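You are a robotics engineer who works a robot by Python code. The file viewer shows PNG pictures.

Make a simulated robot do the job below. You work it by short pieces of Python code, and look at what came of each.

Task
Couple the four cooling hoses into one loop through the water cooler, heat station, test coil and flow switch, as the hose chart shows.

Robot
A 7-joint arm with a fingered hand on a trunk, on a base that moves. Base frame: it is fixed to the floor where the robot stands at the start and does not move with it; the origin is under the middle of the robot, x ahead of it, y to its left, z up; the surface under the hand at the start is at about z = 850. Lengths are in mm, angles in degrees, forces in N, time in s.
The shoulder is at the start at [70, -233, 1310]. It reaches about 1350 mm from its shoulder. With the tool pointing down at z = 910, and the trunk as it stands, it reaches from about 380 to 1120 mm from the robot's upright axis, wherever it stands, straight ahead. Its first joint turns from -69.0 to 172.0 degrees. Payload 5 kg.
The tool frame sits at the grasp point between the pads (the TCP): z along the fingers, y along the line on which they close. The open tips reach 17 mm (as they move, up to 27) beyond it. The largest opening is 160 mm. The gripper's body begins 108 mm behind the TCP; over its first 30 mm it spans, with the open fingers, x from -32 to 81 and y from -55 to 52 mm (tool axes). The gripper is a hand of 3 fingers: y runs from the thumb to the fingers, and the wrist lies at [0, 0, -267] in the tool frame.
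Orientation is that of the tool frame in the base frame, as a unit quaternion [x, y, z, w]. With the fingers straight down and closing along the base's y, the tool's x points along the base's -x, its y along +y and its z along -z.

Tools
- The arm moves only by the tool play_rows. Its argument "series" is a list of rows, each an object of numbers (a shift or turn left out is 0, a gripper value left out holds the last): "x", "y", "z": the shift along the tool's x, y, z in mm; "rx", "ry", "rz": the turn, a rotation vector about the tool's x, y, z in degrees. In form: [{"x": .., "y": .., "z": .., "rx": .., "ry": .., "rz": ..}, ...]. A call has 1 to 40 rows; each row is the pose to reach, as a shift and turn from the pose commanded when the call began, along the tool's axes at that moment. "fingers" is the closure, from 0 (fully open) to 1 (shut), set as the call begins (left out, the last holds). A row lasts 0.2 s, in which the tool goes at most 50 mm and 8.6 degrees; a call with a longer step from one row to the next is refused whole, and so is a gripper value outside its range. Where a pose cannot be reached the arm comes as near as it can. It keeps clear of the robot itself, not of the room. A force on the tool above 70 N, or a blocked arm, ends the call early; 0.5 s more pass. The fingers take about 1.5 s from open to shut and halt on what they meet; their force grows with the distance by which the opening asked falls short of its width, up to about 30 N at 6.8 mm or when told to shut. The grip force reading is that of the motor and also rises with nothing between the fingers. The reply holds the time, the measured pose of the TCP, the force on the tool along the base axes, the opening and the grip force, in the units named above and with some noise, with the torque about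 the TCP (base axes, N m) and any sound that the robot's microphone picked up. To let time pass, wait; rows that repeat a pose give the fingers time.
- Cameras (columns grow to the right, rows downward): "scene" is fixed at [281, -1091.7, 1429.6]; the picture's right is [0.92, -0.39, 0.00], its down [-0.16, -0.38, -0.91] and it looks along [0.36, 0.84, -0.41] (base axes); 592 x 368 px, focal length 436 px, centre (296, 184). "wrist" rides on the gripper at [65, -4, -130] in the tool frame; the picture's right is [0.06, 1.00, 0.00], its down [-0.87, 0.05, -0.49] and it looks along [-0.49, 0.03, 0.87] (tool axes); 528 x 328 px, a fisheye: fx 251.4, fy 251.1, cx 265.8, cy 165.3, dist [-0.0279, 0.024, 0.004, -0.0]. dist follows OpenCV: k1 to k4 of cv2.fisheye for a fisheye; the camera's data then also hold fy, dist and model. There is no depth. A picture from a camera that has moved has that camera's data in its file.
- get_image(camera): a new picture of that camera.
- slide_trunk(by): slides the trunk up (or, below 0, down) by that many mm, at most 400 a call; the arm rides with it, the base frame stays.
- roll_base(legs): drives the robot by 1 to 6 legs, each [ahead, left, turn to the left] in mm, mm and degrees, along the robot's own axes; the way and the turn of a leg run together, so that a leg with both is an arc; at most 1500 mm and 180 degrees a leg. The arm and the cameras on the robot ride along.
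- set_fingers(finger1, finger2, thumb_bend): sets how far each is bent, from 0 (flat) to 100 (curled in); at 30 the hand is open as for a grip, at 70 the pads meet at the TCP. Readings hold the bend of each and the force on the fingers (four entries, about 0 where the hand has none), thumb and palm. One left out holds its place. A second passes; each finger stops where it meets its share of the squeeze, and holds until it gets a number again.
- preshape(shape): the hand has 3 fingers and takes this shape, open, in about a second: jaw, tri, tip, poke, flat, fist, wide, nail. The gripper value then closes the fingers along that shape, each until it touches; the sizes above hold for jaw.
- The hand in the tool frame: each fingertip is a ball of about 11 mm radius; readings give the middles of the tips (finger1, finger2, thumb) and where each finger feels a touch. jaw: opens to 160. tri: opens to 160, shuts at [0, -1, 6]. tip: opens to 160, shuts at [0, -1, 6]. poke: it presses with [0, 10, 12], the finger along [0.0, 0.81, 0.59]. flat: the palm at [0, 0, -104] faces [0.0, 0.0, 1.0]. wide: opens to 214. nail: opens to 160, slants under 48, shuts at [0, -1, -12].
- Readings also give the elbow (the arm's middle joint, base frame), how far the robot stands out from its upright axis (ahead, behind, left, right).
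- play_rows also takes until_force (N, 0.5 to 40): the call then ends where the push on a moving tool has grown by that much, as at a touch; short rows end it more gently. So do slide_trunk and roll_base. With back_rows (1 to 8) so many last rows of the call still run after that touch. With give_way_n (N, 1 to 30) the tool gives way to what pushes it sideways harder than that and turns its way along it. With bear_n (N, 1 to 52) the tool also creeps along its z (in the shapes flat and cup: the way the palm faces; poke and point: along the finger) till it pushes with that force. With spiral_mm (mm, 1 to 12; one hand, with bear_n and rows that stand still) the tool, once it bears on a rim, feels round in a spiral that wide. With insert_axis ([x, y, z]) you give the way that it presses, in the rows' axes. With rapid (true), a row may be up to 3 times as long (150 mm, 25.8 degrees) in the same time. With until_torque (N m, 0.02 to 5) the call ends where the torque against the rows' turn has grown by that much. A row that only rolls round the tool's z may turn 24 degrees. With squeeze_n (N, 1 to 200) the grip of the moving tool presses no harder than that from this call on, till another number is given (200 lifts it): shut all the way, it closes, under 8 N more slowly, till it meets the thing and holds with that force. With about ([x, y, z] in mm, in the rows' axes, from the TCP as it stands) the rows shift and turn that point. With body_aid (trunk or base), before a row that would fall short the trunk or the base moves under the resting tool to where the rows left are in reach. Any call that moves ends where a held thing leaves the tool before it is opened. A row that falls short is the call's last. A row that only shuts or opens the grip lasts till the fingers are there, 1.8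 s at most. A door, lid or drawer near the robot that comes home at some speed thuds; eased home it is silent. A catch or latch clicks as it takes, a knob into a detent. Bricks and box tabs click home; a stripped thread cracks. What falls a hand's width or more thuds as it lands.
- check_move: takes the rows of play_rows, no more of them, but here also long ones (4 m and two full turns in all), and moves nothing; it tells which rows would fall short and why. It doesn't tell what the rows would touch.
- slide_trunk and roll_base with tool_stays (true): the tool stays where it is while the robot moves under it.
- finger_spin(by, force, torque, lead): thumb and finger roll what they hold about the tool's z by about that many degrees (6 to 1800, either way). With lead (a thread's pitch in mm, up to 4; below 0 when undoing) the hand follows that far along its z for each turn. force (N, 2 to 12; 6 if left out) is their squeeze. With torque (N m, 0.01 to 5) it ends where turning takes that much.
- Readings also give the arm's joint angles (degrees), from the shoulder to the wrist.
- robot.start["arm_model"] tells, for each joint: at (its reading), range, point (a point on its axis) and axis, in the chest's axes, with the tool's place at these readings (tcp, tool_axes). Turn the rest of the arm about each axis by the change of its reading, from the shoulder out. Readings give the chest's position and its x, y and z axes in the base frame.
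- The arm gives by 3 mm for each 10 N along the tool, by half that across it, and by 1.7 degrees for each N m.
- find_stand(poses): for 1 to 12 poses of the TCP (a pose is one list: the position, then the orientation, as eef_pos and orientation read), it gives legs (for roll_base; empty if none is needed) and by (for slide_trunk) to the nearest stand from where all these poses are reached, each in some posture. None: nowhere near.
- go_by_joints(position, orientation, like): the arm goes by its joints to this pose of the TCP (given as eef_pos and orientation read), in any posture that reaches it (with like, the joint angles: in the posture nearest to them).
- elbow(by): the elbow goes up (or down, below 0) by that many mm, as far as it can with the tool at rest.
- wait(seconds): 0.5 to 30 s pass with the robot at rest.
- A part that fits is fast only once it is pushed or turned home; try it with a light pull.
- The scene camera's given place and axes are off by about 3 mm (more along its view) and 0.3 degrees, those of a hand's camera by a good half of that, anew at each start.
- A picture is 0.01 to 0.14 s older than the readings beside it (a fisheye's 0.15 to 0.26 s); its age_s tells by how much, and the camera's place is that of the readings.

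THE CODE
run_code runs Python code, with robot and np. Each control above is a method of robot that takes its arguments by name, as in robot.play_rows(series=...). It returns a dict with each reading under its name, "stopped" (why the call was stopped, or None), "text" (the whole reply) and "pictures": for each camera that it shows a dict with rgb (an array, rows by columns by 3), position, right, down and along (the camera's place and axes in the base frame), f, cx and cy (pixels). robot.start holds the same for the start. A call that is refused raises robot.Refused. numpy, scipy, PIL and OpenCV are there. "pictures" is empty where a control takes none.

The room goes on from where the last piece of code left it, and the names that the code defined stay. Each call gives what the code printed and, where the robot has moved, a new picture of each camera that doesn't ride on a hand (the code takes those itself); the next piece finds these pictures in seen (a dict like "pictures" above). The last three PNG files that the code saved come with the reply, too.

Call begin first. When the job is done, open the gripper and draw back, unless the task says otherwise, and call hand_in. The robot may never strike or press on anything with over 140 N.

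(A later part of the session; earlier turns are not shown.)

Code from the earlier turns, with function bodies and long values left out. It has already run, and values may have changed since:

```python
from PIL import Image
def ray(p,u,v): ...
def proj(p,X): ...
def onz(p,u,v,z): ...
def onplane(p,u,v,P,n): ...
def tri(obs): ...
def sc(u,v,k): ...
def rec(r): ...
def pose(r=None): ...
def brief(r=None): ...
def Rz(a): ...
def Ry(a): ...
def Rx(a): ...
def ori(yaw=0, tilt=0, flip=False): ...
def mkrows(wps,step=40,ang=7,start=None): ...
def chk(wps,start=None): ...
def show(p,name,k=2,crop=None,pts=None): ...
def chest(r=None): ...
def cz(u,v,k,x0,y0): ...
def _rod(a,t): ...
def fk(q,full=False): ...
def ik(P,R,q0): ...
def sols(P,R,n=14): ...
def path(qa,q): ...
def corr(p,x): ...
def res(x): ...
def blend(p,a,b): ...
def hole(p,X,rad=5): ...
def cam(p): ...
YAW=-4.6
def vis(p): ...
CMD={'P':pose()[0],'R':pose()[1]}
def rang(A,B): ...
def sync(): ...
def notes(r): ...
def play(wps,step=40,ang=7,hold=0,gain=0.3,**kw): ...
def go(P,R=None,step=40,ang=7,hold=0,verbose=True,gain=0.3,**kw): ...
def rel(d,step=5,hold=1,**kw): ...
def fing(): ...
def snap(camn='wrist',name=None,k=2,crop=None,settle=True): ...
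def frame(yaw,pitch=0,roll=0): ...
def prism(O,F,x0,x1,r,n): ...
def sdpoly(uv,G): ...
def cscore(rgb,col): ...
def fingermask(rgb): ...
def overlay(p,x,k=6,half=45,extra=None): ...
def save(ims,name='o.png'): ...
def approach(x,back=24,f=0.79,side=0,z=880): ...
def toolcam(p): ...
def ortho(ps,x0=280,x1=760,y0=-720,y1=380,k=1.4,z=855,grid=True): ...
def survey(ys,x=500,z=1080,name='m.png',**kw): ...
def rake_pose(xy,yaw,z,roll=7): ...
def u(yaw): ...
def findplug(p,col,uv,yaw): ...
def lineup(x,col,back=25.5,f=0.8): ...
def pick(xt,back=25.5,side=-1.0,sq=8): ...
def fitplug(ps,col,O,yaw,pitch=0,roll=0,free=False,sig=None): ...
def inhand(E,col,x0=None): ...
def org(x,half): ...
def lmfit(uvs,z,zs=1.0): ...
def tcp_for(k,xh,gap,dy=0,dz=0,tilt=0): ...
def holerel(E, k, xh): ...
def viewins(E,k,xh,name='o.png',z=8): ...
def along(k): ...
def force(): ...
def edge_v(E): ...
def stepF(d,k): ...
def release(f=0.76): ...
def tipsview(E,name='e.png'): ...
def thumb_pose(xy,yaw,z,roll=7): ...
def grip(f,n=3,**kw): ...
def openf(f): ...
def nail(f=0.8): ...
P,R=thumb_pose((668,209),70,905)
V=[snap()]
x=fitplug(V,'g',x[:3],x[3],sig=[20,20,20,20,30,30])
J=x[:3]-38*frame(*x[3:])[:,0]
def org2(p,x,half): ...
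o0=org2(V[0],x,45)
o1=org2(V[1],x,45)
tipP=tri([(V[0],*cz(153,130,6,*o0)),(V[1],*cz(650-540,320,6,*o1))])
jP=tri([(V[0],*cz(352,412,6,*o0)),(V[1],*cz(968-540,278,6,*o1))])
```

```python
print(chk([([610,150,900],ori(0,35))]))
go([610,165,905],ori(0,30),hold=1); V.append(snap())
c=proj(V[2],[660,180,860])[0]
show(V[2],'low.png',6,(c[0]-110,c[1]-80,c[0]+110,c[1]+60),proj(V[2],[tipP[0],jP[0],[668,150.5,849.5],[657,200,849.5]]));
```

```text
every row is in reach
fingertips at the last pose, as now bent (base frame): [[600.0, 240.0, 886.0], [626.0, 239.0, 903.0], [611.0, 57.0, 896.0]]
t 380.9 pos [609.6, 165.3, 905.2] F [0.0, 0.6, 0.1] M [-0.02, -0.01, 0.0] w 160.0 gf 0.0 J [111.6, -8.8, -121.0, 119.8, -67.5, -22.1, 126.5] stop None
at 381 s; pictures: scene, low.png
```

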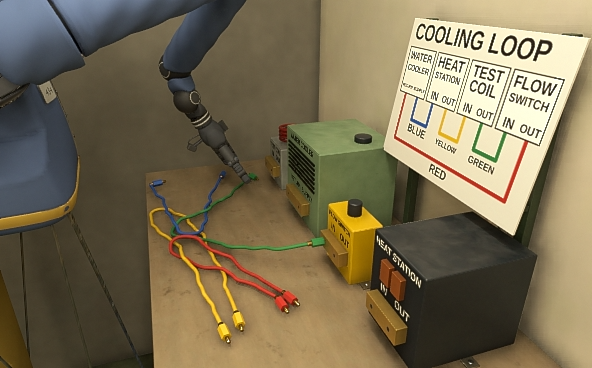

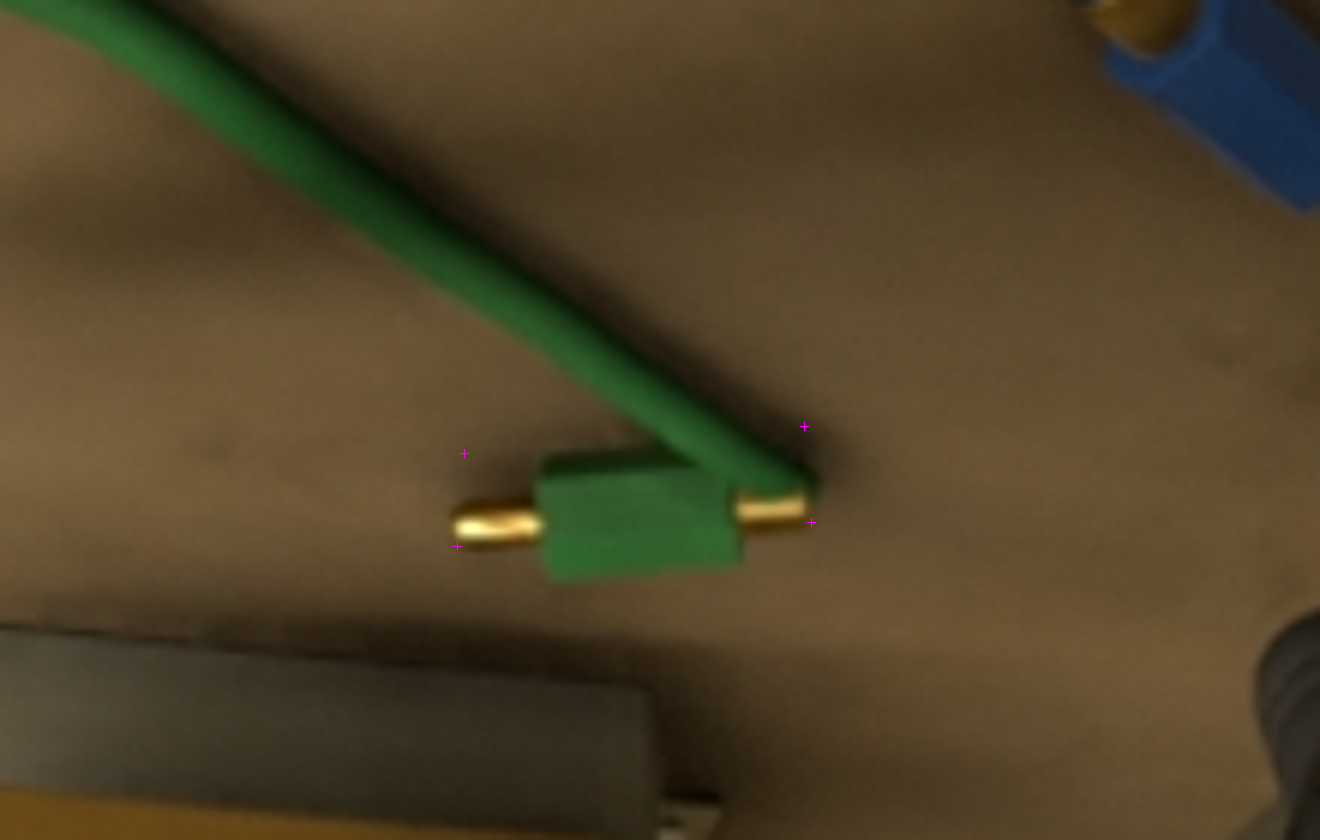

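```python
go([580,150,980],ori(20))
P,R=thumb_pose((650,147),90,880)
go(P+[0,0,60],R); go(P,R,hold=2)
rel([0,0,-15],step=8,verbose=False)
r=rel([0,0,-20],step=1.5,hold=0,until_force=2); fing()
rel([0,0,2],step=2,hold=0,verbose=False)
P0=CMD['P'].copy(); R=CMD['R']
play([(P0+[x-650,y-147,0],R) for x,y in [(668,154),(683,168),(689,190),(691,212),(686,226)]],step=4,hold=1,gain=0,until_force=6); brief()
rel([3,-5,50],step=10)
go([600,180,950],ori(40),hold=1)
E=snap(); show(E,'e.png',3);
```

```text
t 383.1 pos [580.5, 150.5, 980.0] F [-0.2, -0.1, 0.5] M [-0.07, 0.0, 0.0] w 160.0 gf 0.1 J [114.6, 3.6, -113.4, 113.6, -60.6, 14.1, 88.5] stop None
t 385.6 pos [559.8, 146.3, 968.0] F [-0.7, 0.4, -0.5] M [-0.03, 0.0, 0.05] w 160.0 gf 0.1 J [117.7, 2.1, -119.3, 113.0, -51.8, 21.7, 19.2] stop None
t 386.8 pos [559.6, 146.3, 908.2] F [0.2, 0.4, -0.9] M [-0.02, 0.02, 0.0] w 160.0 gf 0.1 J [113.3, 0.6, -122.3, 111.8, -50.2, 17.2, 18.7] stop None
  NOTE ["stopped in row 14: the force on the tool changed by as much as was asked; the commanded pose now lies on the row's line, as far along as the tool got"]
t 390.9 pos [559.0, 147.8, 877.7] F [0.3, -0.5, 0.9] M [0.01, -0.1, -0.02] w 159.4 gf 0.0 J [110.9, -0.5, -124.1, 110.8, -49.2, 14.7, 18.3] stop stopped in row 14: the force on the tool changed by as much as was asked; the commanded pose now lies on the row's line, as far along as the tool got
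w 159.4 gf 0.0 tips [[15.4, 90.4, 5.9], [-15.3, 90.2, 7.0], [-0.2, -91.6, 5.0]] ff [0.1, 0.1, 0.0, 0.0, 1.0, 0.1] touch [None, None, [-0.1, -94.5, 16.1]] F [0.3, -0.5, 0.9]
t 397.2 pos [595.1, 225.4, 878.0] F [0.5, 0.2, 0.9] M [-0.02, -0.04, -0.01] w 160.0 gf 0.0 J [109.4, -7.1, -122.7, 99.8, -50.7, 20.0, 16.4] stop None
t 398.8 pos [597.9, 221.0, 928.9] F [0.2, -0.2, -0.1] M [-0.01, -0.02, 0.01] w 160.0 gf 0.2 J [113.3, -5.5, -120.6, 101.2, -51.7, 23.2, 16.7] stop None
t 400.9 pos [599.9, 179.2, 947.6] F [0.2, 0.1, 0.2] M [-0.01, -0.04, 0.02] w 160.0 gf 0.1 J [111.8, 0.2, -115.2, 108.5, -59.8, 12.8, 66.8] stop None
at 401 s; pictures: scene, e.png
```

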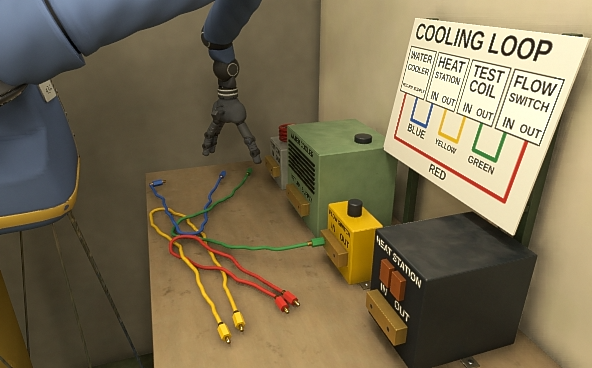

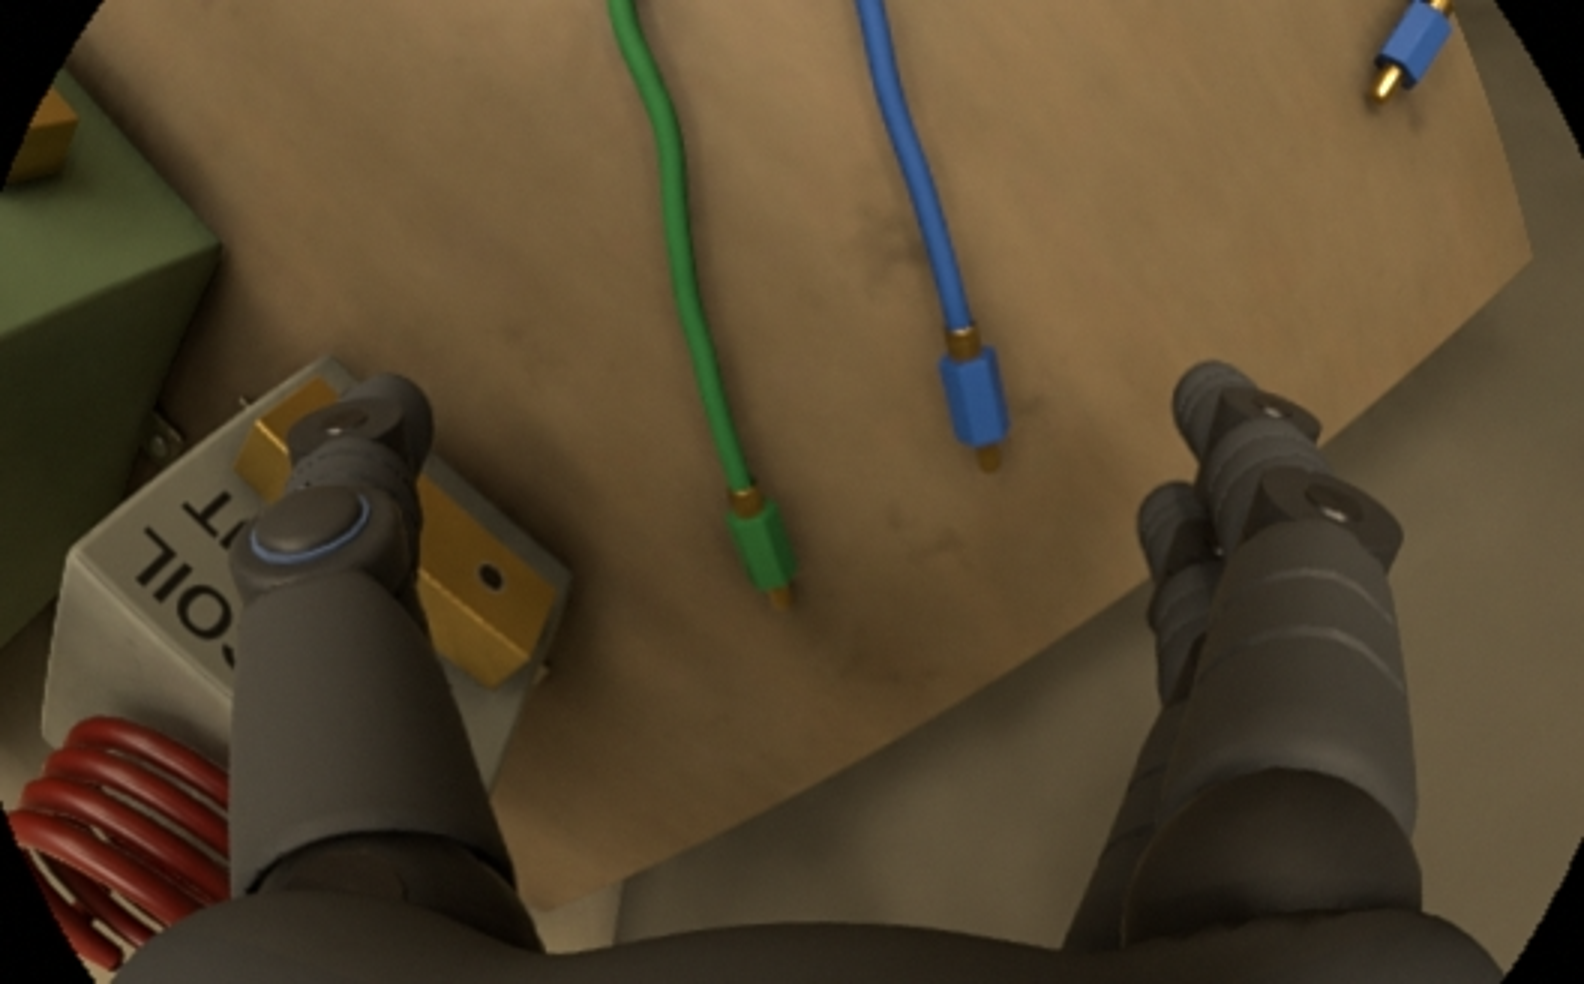

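```python
xg=findplug(E,'g',(770/3,590/3),57);print(xg)
xb2=findplug(E,'b',(982/3,445/3),58);print(xb2)
def thumb_push(start,yaw,path,lift=45):
    P,R=thumb_pose(start,yaw,880)
    go([P[0],P[1],max(CMD['P'][2],P[2]+15)],R,verbose=False); go(P,R,hold=1,verbose=False)
    rel([0,0,-14],step=8,verbose=False)
    r=rel([0,0,-21],step=1.5,hold=0,until_force=2,verbose=False); print('  touch z',CMD['P'][2]-P[2]+880)
    rel([0,0,2],step=2,hold=0,verbose=False)
    P0=CMD['P'].copy(); R=CMD['R']
    play([(P0+[x-start[0],y-start[1],0],R) for x,y in path],step=4,hold=1,gain=0,until_force=6)
    d=np.array(path[-1])-np.array(path[-2] if len(path)>1 else start); d=d/np.linalg.norm(d)
    rel([-4*d[0],-4*d[1],3],step=4,hold=0,verbose=False); rel([0,0,lift],step=15,verbose=False)
for x,d in ((xb2,45),(xg,32)):
    c=x[:3]-17*u(x[3]); n=u(x[3]+90)
    thumb_push((c-24*n)[:2],x[3],[(c+(d-19)*n)[:2]])
go([600,215,950],ori(55),hold=1)
E=snap(); show(E,'e.png',3);
```

```text
[672.86 237.   858.    59.    -0.    -0.22]
[584.16 248.54 858.    61.12  -0.     0.01]
  NOTE ["stopped in row 14: the force on the tool changed by as much as was asked; the commanded pose now lies on the row's line, as far along as the tool got"]
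  touch z 848.9252896485199
  NOTE ["stopped in row 12: the force on the tool changed by as much as was asked; the commanded pose now lies on the row's line, as far along as the tool got"]
  touch z 849.0252896485199
t 424.4 pos [601.5, 217.8, 954.8] F [0.7, 0.0, 0.9] M [0.0, -0.01, 0.01] w 159.3 gf 0.1 J [112.5, -3.6, -114.8, 104.5, -59.5, 15.6, 52.7] stop None
at 425 s; pictures: scene, e.png
```

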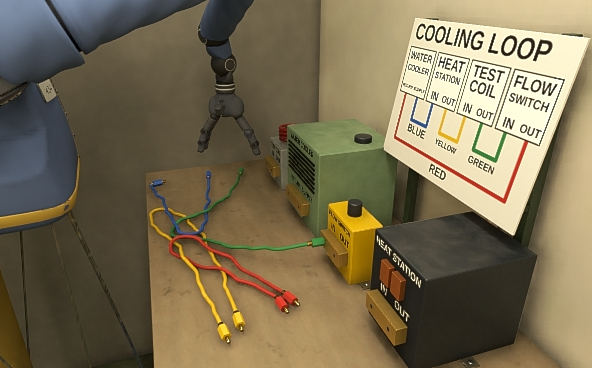

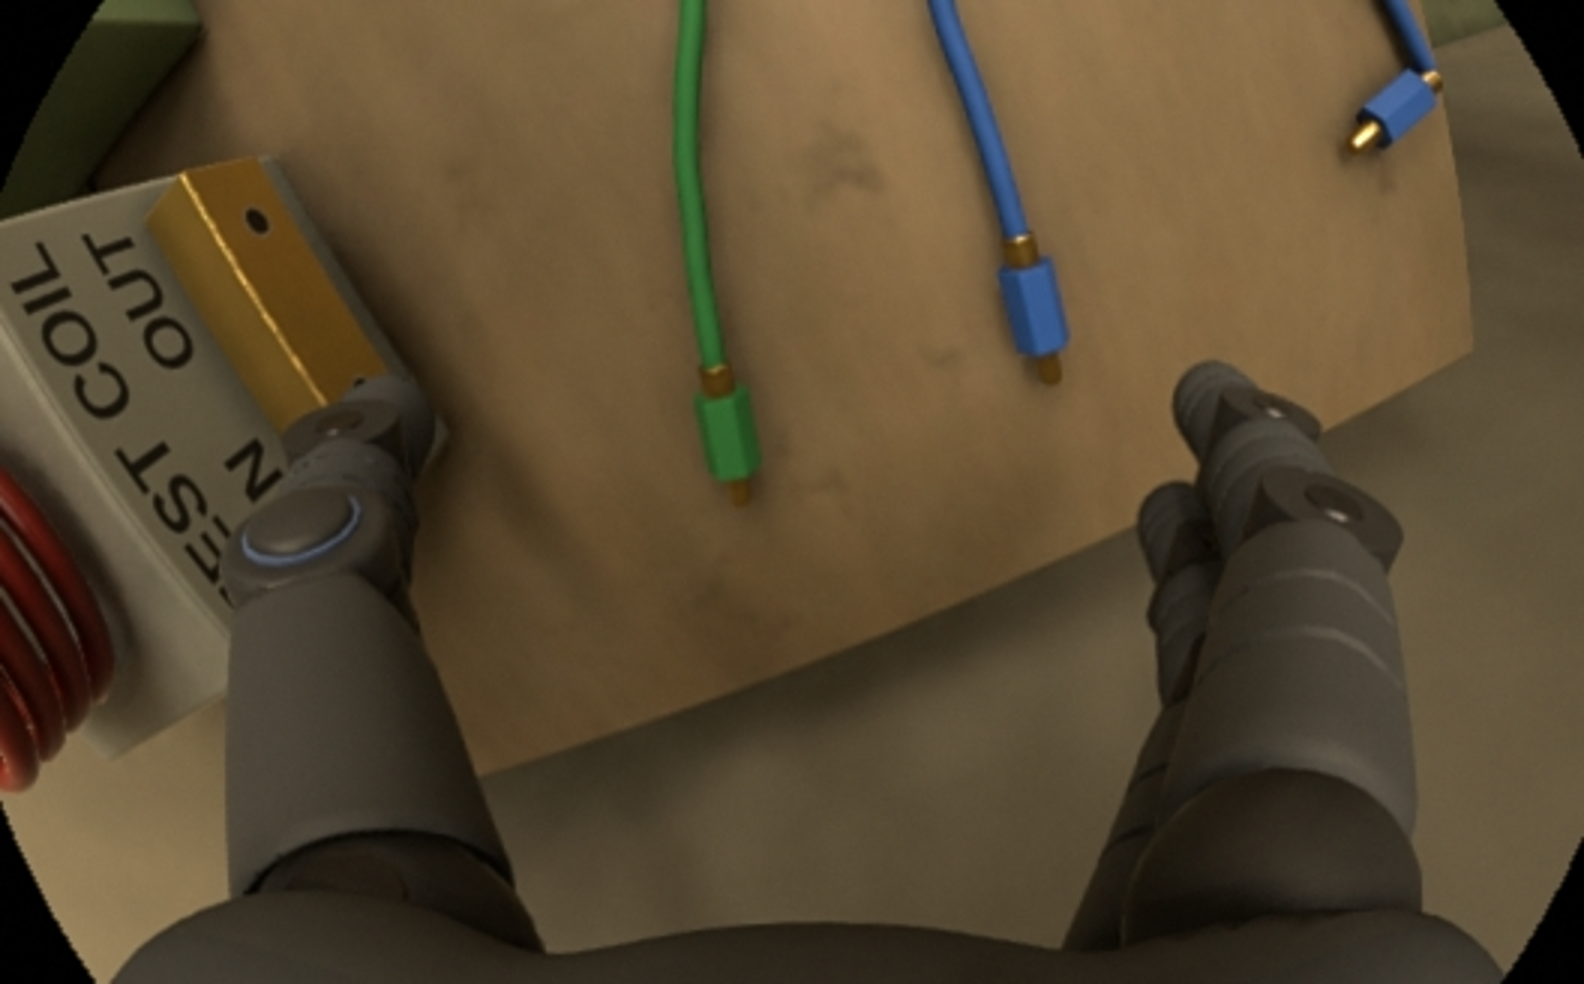

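```python
xg=findplug(E,'g',(733/3,480/3),65);print(xg)
nail(0.8)
xt=lineup(xg,'g',back=25)
```

```text
[646.64 251.59 858.    65.87  -0.    -0.03]
t 431.6 pos [637.3, 229.0, 888.9] F [0.3, 0.5, 0.4] M [-0.01, 0.02, 0.03] w 32.3 gf 0.0 J [108.6, -6.5, -120.2, 98.0, -56.1, 13.9, 38.0] stop None
[645.55 251.39 858.    66.39  -0.     0.12]
t 432.9 pos [635.6, 228.4, 871.1] F [0.6, -1.4, 0.3] M [-0.03, -0.03, -0.01] w 32.3 gf 0.3 J [107.2, -6.7, -120.9, 97.7, -55.6, 12.7, 37.3] stop None
rel [ 25.82   0.5  -13.36  -0.43  -0.     0.18]
at 433 s; pictures: scene, o.png
```

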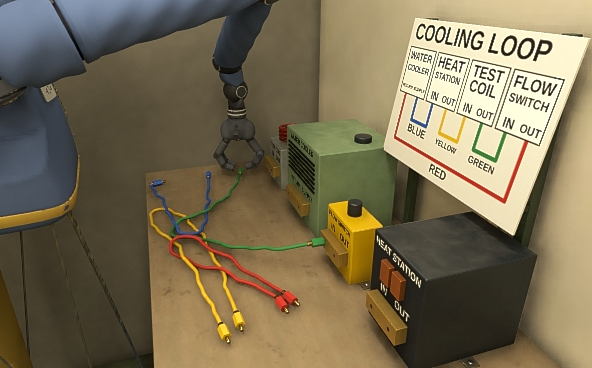

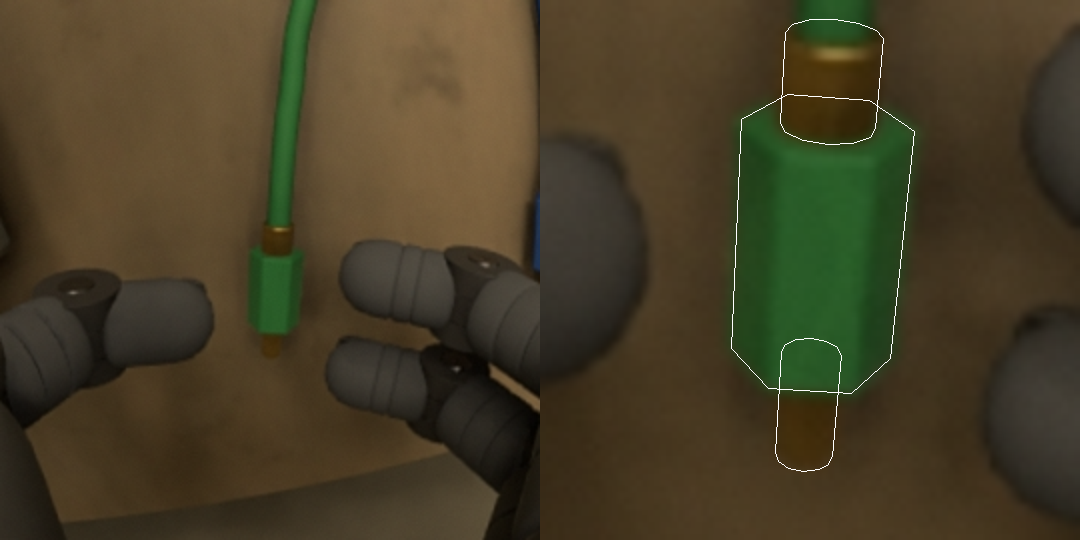

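```python
ok=pick(xt,back=25);print(ok)
def viewhand(E,name='o.png'):
    im=show(E,None,8,(215,120,315,240)); im=np.clip(255*(im/255.)**0.65,0,255).astype(np.uint8); Image.fromarray(im).save(name)
if ok:
    go([620,190,898],ori(25),step=10,ang=4); fing()
    go([640,99,902],ori(YAW),step=10,ang=4,hold=1); fing()
    E=snap(); viewhand(E)
```

```text
NOTE ["stopped in row 10: the force on the tool changed by as much as was asked; the commanded pose now lies on the row's line, as far along as the tool got"]
t 436.6 pos [634.0, 228.7, 848.2] F [0.6, 0.2, 0.9] M [0.01, 0.01, -0.01] w 31.6 gf 0.0 J [105.4, -7.3, -122.1, 96.9, -54.7, 11.2, 37.2] stop stopped in row 10: the force on the tool changed by as much as was asked; the commanded pose now lies on the row's line, as far along as the tool got
w 31.6 gf 0.0 tips [[15.1, 26.0, -12.0], [-14.6, 26.2, -12.1], [0.3, -28.7, -13.3]] ff [0.2, 0.3, 0.1, 0.0, 0.2, 0.0] touch None F [0.6, 0.2, 0.9]
w 11.2 gf 7.6 tips [[15.0, 12.0, -12.1], [-15.8, 16.1, -11.8], [0.3, -20.5, -14.8]] ff [3.8, 4.6, 0.1, 0.0, 6.6, 0.0] touch [[13.7, 5.7, -8.0], [-15.0, 10.2, -8.0], [-0.2, -11.3, -9.9]] F [-0.4, 1.4, 3.6]
t 439.9 pos [631.8, 226.7, 870.1] F [-0.2, 0.7, -1.0] M [0.01, -0.06, 0.01] w 10.2 gf 7.5 J [106.8, -6.6, -120.8, 98.1, -55.7, 12.0, 37.5] stop None
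w 10.2 gf 7.5 tips [[15.0, 12.0, -12.1], [-15.8, 16.1, -11.8], [0.2, -19.1, -13.7]] ff [2.4, 2.9, 0.1, 0.0, 5.4, 0.0] touch [[13.1, 3.7, -9.2], [-14.8, 7.0, -10.1], [0.0, -9.8, -10.7]] F [-0.2, 0.7, -1.0]
w 6.9 gf 20.1 tips [[15.2, 10.5, -10.6], [-14.5, 15.1, -11.3], [0.1, -18.2, -13.2]] ff [7.2, 8.6, 0.0, 0.1, 17.0, 0.0] touch [[12.9, 4.1, -8.6], [-14.9, 6.8, -8.2], [-0.6, -9.9, -9.3]] F [0.2, -0.9, 0.4]
True
t 443.6 pos [620.1, 188.9, 896.1] F [0.4, 1.5, -0.5] M [-0.01, -0.03, 0.03] w 7.3 gf 20.4 J [105.1, -0.3, -115.1, 103.6, -62.1, 8.4, 77.8] stop None
w 7.3 gf 20.4 tips [[15.2, 10.5, -10.6], [-14.5, 15.1, -11.3], [0.1, -18.2, -13.2]] ff [6.6, 8.9, 0.1, 0.0, 16.9, 0.0] touch [[13.4, 4.4, -9.3], [-15.5, 7.2, -9.2], [-0.1, -10.0, -9.6]] F [0.4, 1.5, -0.5]
t 446.1 pos [640.1, 98.1, 902.0] F [0.1, 0.0, 0.5] M [-0.03, 0.01, 0.01] w 7.2 gf 19.5 J [103.9, 9.5, -114.0, 108.5, -65.2, 5.6, 102.2] stop None
w 7.2 gf 19.5 tips [[15.2, 10.5, -10.6], [-14.5, 15.1, -11.3], [0.1, -18.2, -13.2]] ff [7.1, 8.7, 0.0, 0.0, 16.8, 0.0] touch [[12.0, 3.9, -8.8], [-15.2, 6.8, -8.6], [0.5, -10.2, -9.1]] F [0.1, 0.0, 0.5]
at 447 s; pictures: scene, o.png
```

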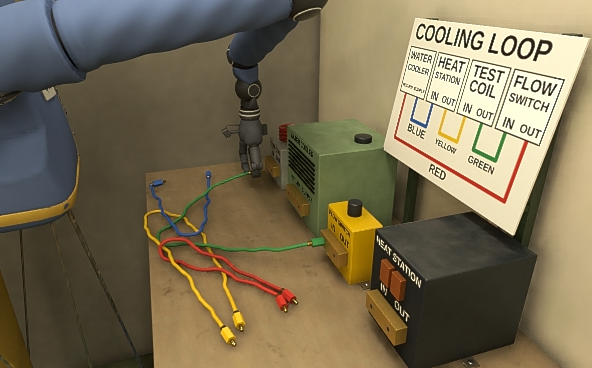

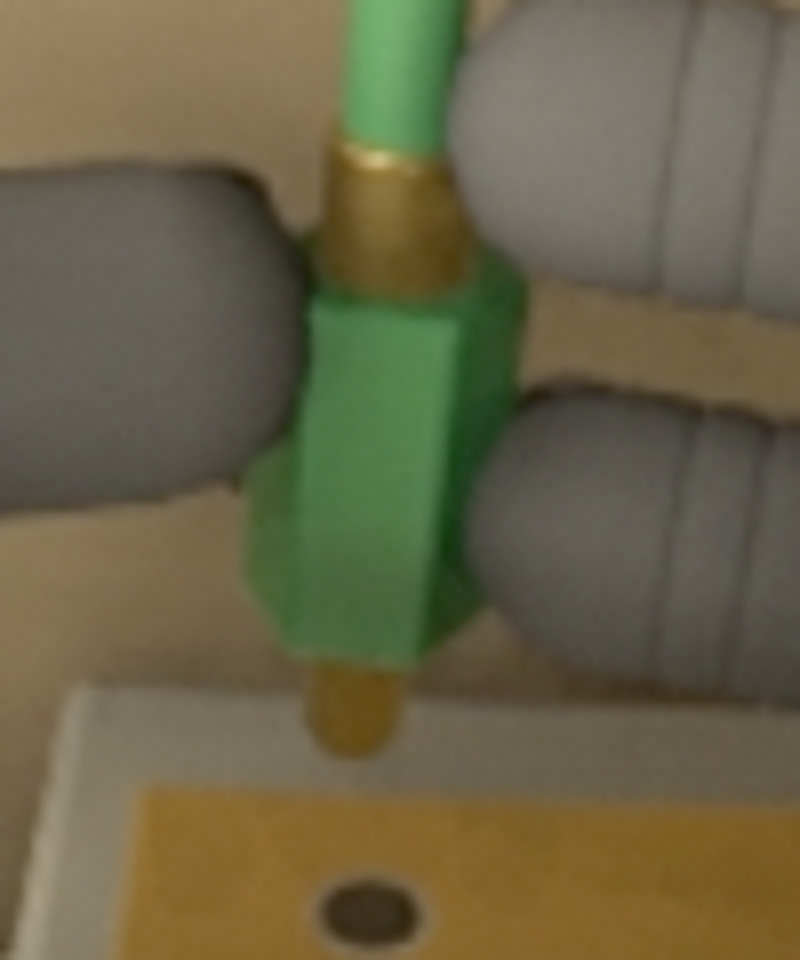

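```python
def handpose(pts):
    t=[];
    for i in range(3):
        r=rec(robot.wait(seconds=0.5)); t.append([c if c is not None else [np.nan]*3 for c in r['touch']])
    t=np.nanmean(np.array(t,float),0); print('touch',t)
    uvs=np.array([cz(*p,8,215,120) for p in pts]); x,f=lmfit(uvs,-np.nanmean(t[:,2])); print(x,f.round(1)); return x
xh=handpose([(393,160),(388,315),(355,660),(350,760)])
P,R=tcp_for('cOUT',xh,6); go(P,R,step=5,ang=3,hold=2)
E=snap(); viewins(E,'cOUT',xh)
```

```text
touch [[ 12.7    3.93  -8.83]
 [-15.17   7.07  -8.7 ]
 [  0.5   -9.93  -9.2 ]]
[25.4  -1.76  9.02 -0.89  1.18  0.  ] [ 0.7 -1.2 -1.1  1.4  0.7 -0.1 -0.3  0.  -0.4]
t 449.2 pos [655.5, 97.0, 901.1] F [0.7, 0.2, -0.9] M [0.0, -0.04, 0.01] w 7.2 gf 19.4 J [104.1, 9.4, -114.6, 106.0, -64.8, 8.0, 99.3] stop None
at 450 s; pictures: scene, o.png
```

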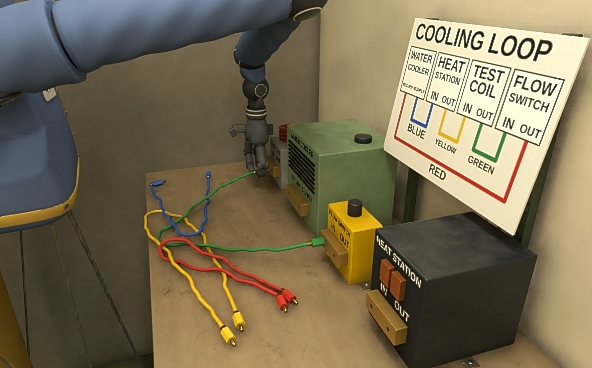

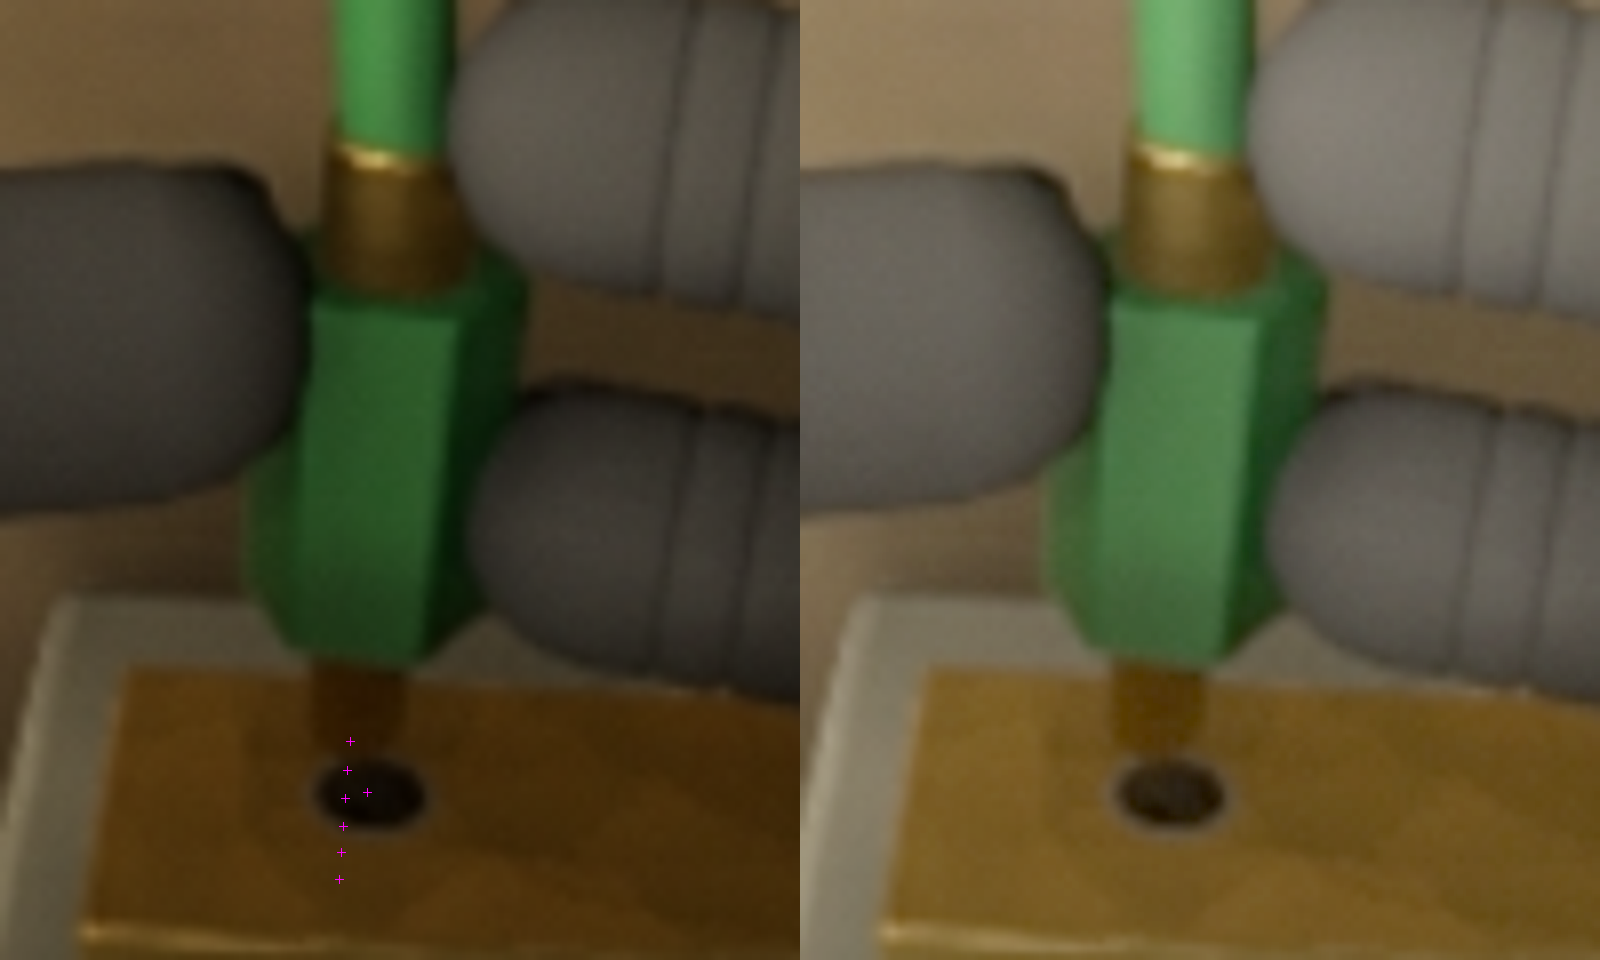

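```python
rel(2.0*u(YAW+90),step=1,verbose=False)
E0=snap()
r=rel(13*u(YAW),step=1,hold=1,until_force=4); print(along('cOUT'),force()); fing()
E=snap()
def two(a,b):
    ims=[np.clip(255*(show(e,None,8,(215,120,315,240))/255.)**0.65,0,255).astype(np.uint8) for e in (a,b)]; save(ims)
two(E0,E)
```

```text
NOTE ["stopped in row 9: the force on the tool changed by as much as was asked; the commanded pose now lies on the row's line, as far along as the tool got"]
t 453.3 pos [662.0, 99.2, 899.6] F [-0.4, 0.2, -0.1] M [0.0, -0.06, 0.05] w 5.1 gf 20.0 J [103.9, 9.2, -114.6, 105.0, -64.9, 8.1, 98.5] stop stopped in row 9: the force on the tool changed by as much as was asked; the commanded pose now lies on the row's line, as far along as the tool got
[ 1.07  0.8  -1.06] [-1.13  0.65  1.05]
w 5.4 gf 20.3 tips [[15.2, 10.2, -11.3], [-15.4, 14.2, -12.2], [0.1, -18.2, -13.2]] ff [8.7, 9.0, 0.1, 0.0, 19.5, 0.0] touch [[12.0, 3.5, -2.8], [-15.8, 5.4, -7.9], [0.6, -9.3, -5.3]] F [-0.7, 0.0, 0.4]
at 455 s; pictures: scene, o.png
```

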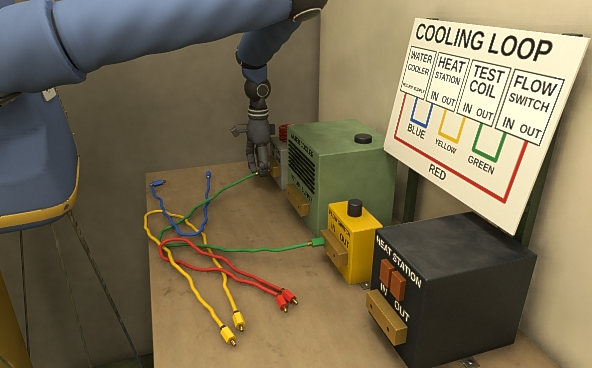

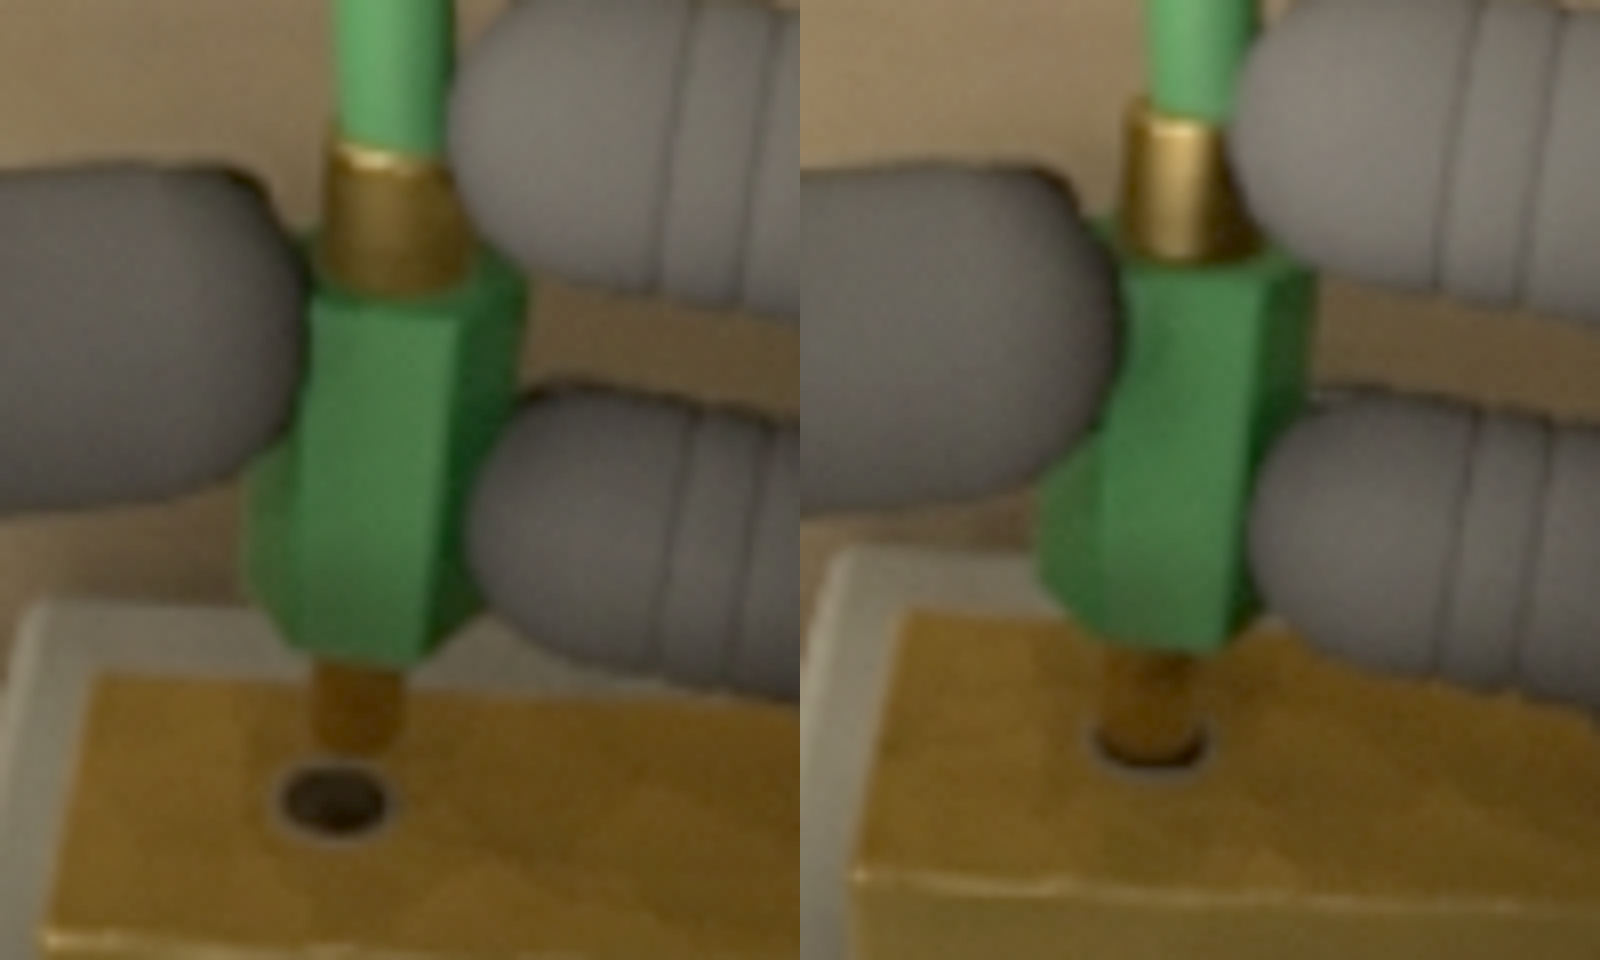

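```python
def stepV(d,k,dy=0,dz=0):
    r=rel(d*u(YAW)+dy*u(YAW+90)+[0,0,dz],step=2,hold=2,verbose=False); F=frame(YAW).T@np.array(r.get('mean force',r['ft_force']))
    t=r.get('touch'); tz=[c[2] if c else None for c in t] if t else None
    print('%+.1f %+.1f %+.1f'%(d,dy,dz),along(k),F,tz,r['gripper_width']); return F,r
for d,dz in [(1.5,0.5),(1.2,0.8),(1,1),(1,1)]:
    F,r=stepV(d,'cOUT',dz=dz)
    if -F[0]>9: break
E0=E;E=snap();two(E0,E)
```

```text
+1.5 +0.0 +0.5 [ 3.36  0.64 -0.9 ] [-1.15  1.47  1.14] [-2.1, -8.4, -3.9] 5.2
+1.2 +0.0 +0.8 [2.38 0.36 0.5 ] [-2.88  1.05  0.09] [-1.7, -8.1, -3.7] 5.1
+1.0 +0.0 +1.0 [ 2.81  1.4  -0.38] [-4.77 -1.02 -0.69] [-1.9, -6.7, -3.7] 4.7
+1.0 +0.0 +1.0 [3.64 1.07 1.02] [-6.47  0.39 -0.63] [-3.1, -7.2, -4.3] 4.5
at 458 s; pictures: scene, o.png
```

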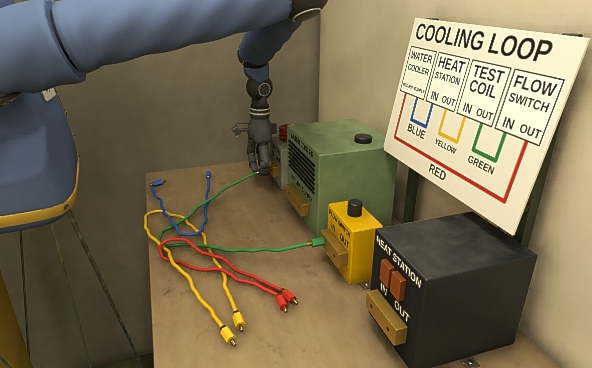

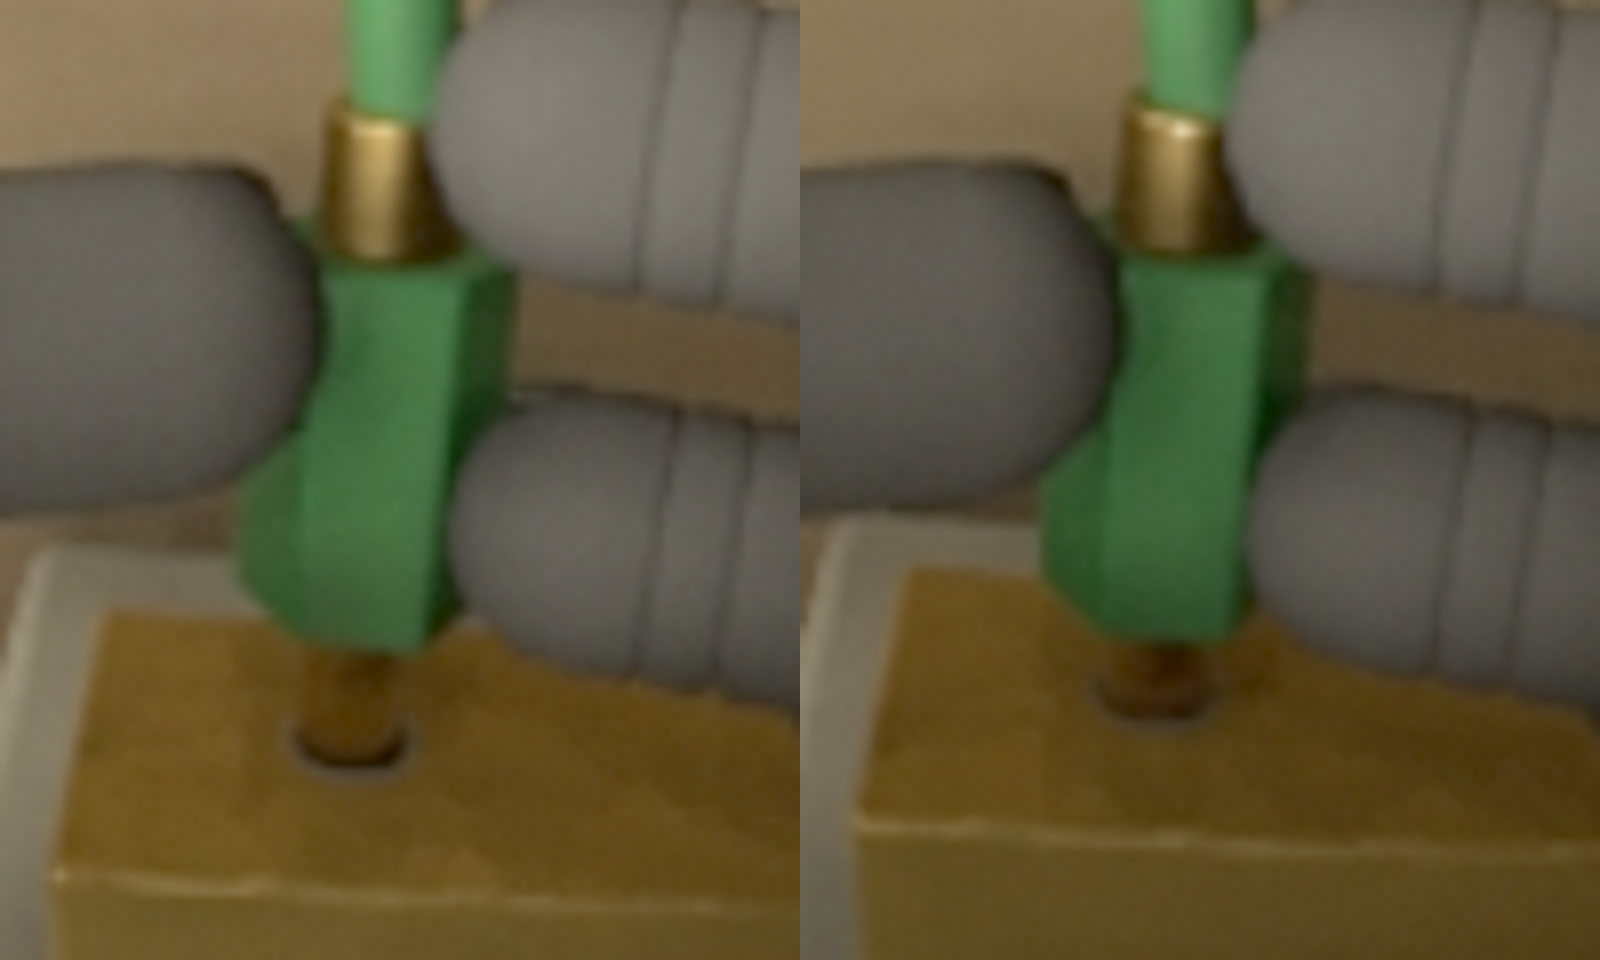

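```python
for d,dz in [(0,1.3),(0,1.3),(0.3,1.2),(0.5,1.2)]:
    F,r=stepV(d,'cOUT',dz=dz)
    if -F[0]>10 or F[2]<-7: break
E0=E;E=snap();two(E0,E)
```

```text
+0.0 +0.0 +1.3 [ 5.49 -0.59  3.94] [-4.73 -0.13 -1.31] [-2.3, -5.0, -3.7] 3.1
+0.0 +0.0 +1.3 [ 5.05 -0.02  4.54] [-4.14 -0.45 -1.64] [-2.2, -4.9, -2.9] 2.7
+0.3 +0.0 +1.2 [3.03 0.02 4.53] [-4.72 -0.88 -2.86] [-1.4, -3.7, -3.5] 2.5
+0.5 +0.0 +1.2 [3.12 0.26 4.87] [-5.24 -2.32 -3.34] [-2.0, -3.6, -3.1] 2.2
at 461 s; pictures: scene, o.png
```

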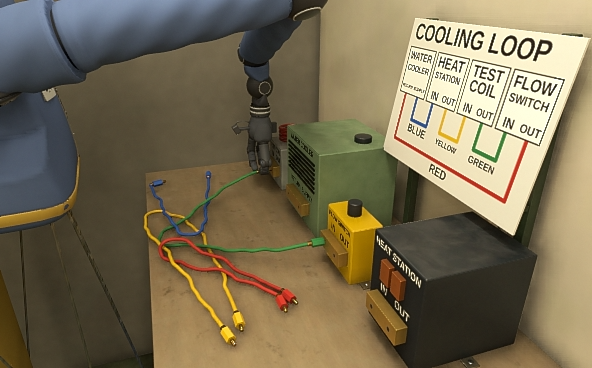

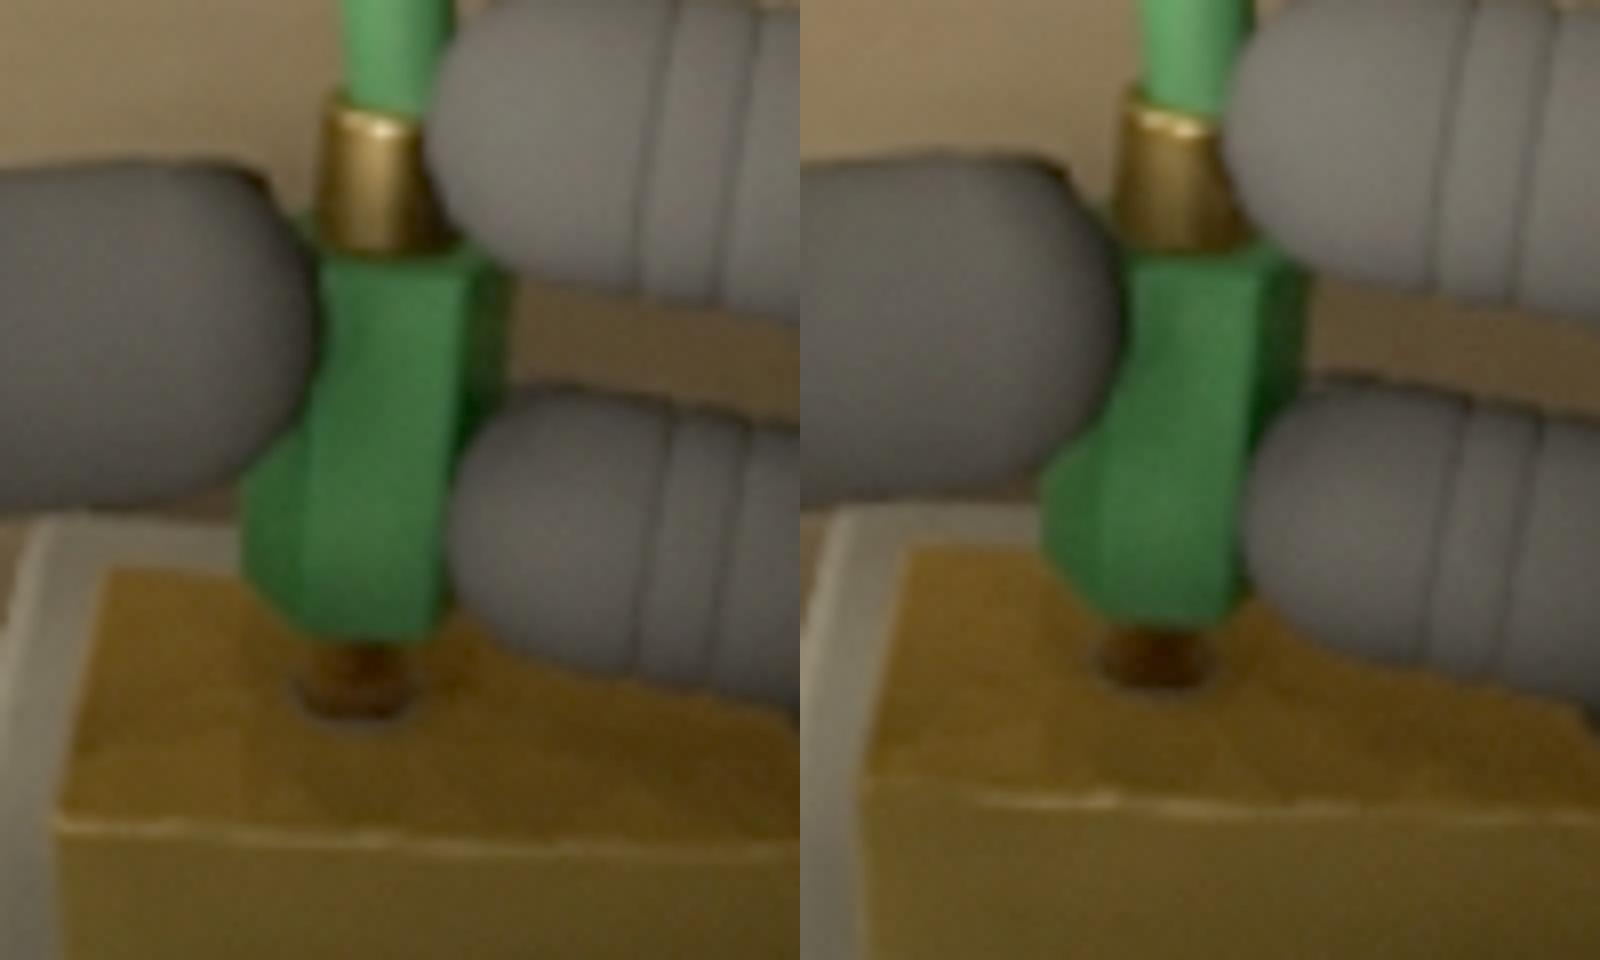

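```python
def home(k,n=16,fmax=27,F=None):
    F=np.zeros(3) if F is None else F
    for i in range(n):
        dy=np.clip(0.2*F[1],-.8,.8) if abs(F[1])>1.2 else 0; dz=np.clip(0.2*F[2],-.8,.8) if abs(F[2])>1.2 else 0
        F,r=stepV(1.5,k,dy,dz)
        if any('snap' in s or 'click' in s for s in notes(r)): return True
        if -F[0]>fmax or r['stopped']: return False
    return False
grip(1.0,3,squeeze_n=26)
print(home('cOUT',F=F*0.5)); fing()
E0=E;E=snap();two(E0,E)
```

```text
+1.5 +0.0 -0.3 [8.   0.76 5.57] [-4.12 -1.37 -1.76] [-2.0, -2.9, -2.8] 1.3
+1.5 -0.3 -0.4 [8.51 0.7  5.47] [-7.09 -1.87 -2.29] [-1.9, -3.3, -2.5] 1.3
+1.5 -0.4 -0.5 [7.73 0.49 5.16] [-9.15 -1.04  0.06] [-2.8, -4.0, -3.0] 1.2
+1.5 +0.0 +0.0 [9.03 0.68 3.96] [-10.83  -1.18  -0.53] [-2.0, -3.8, -2.9] 1.4
+1.5 +0.0 +0.0 [9.24 0.59 3.96] [-12.46  -1.32  -0.66] [-1.6, -4.1, -2.7] 1.4
+1.5 -0.3 +0.0 [9.75 1.62 5.15] [-16.45  -0.52   0.82] [-2.1, -3.9, -3.4] 1.4
+1.5 +0.0 +0.0 [12.76  0.36  5.15] [-13.98  -1.1    0.16] [-2.6, -4.3, -3.0] 1.4
  NOTE ['heard: snap']
+1.5 +0.0 +0.0 [12.47  0.41  6.45] [-14.2   -0.36  -0.48] [-3.1, -3.9, -3.0] 1.4
True
w 1.4 gf 25.7 tips [[14.8, 8.7, -10.9], [-15.4, 13.1, -11.6], [0.2, -17.6, -12.0]] ff [13.6, 15.7, 0.0, 0.0, 29.0, 0.1] touch [[12.7, 2.6, -3.1], [-12.1, 6.1, -3.9], [0.0, -9.6, -3.0]] F [-13.6, 1.3, -0.6]
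at 468 s; pictures: scene, o.png
```

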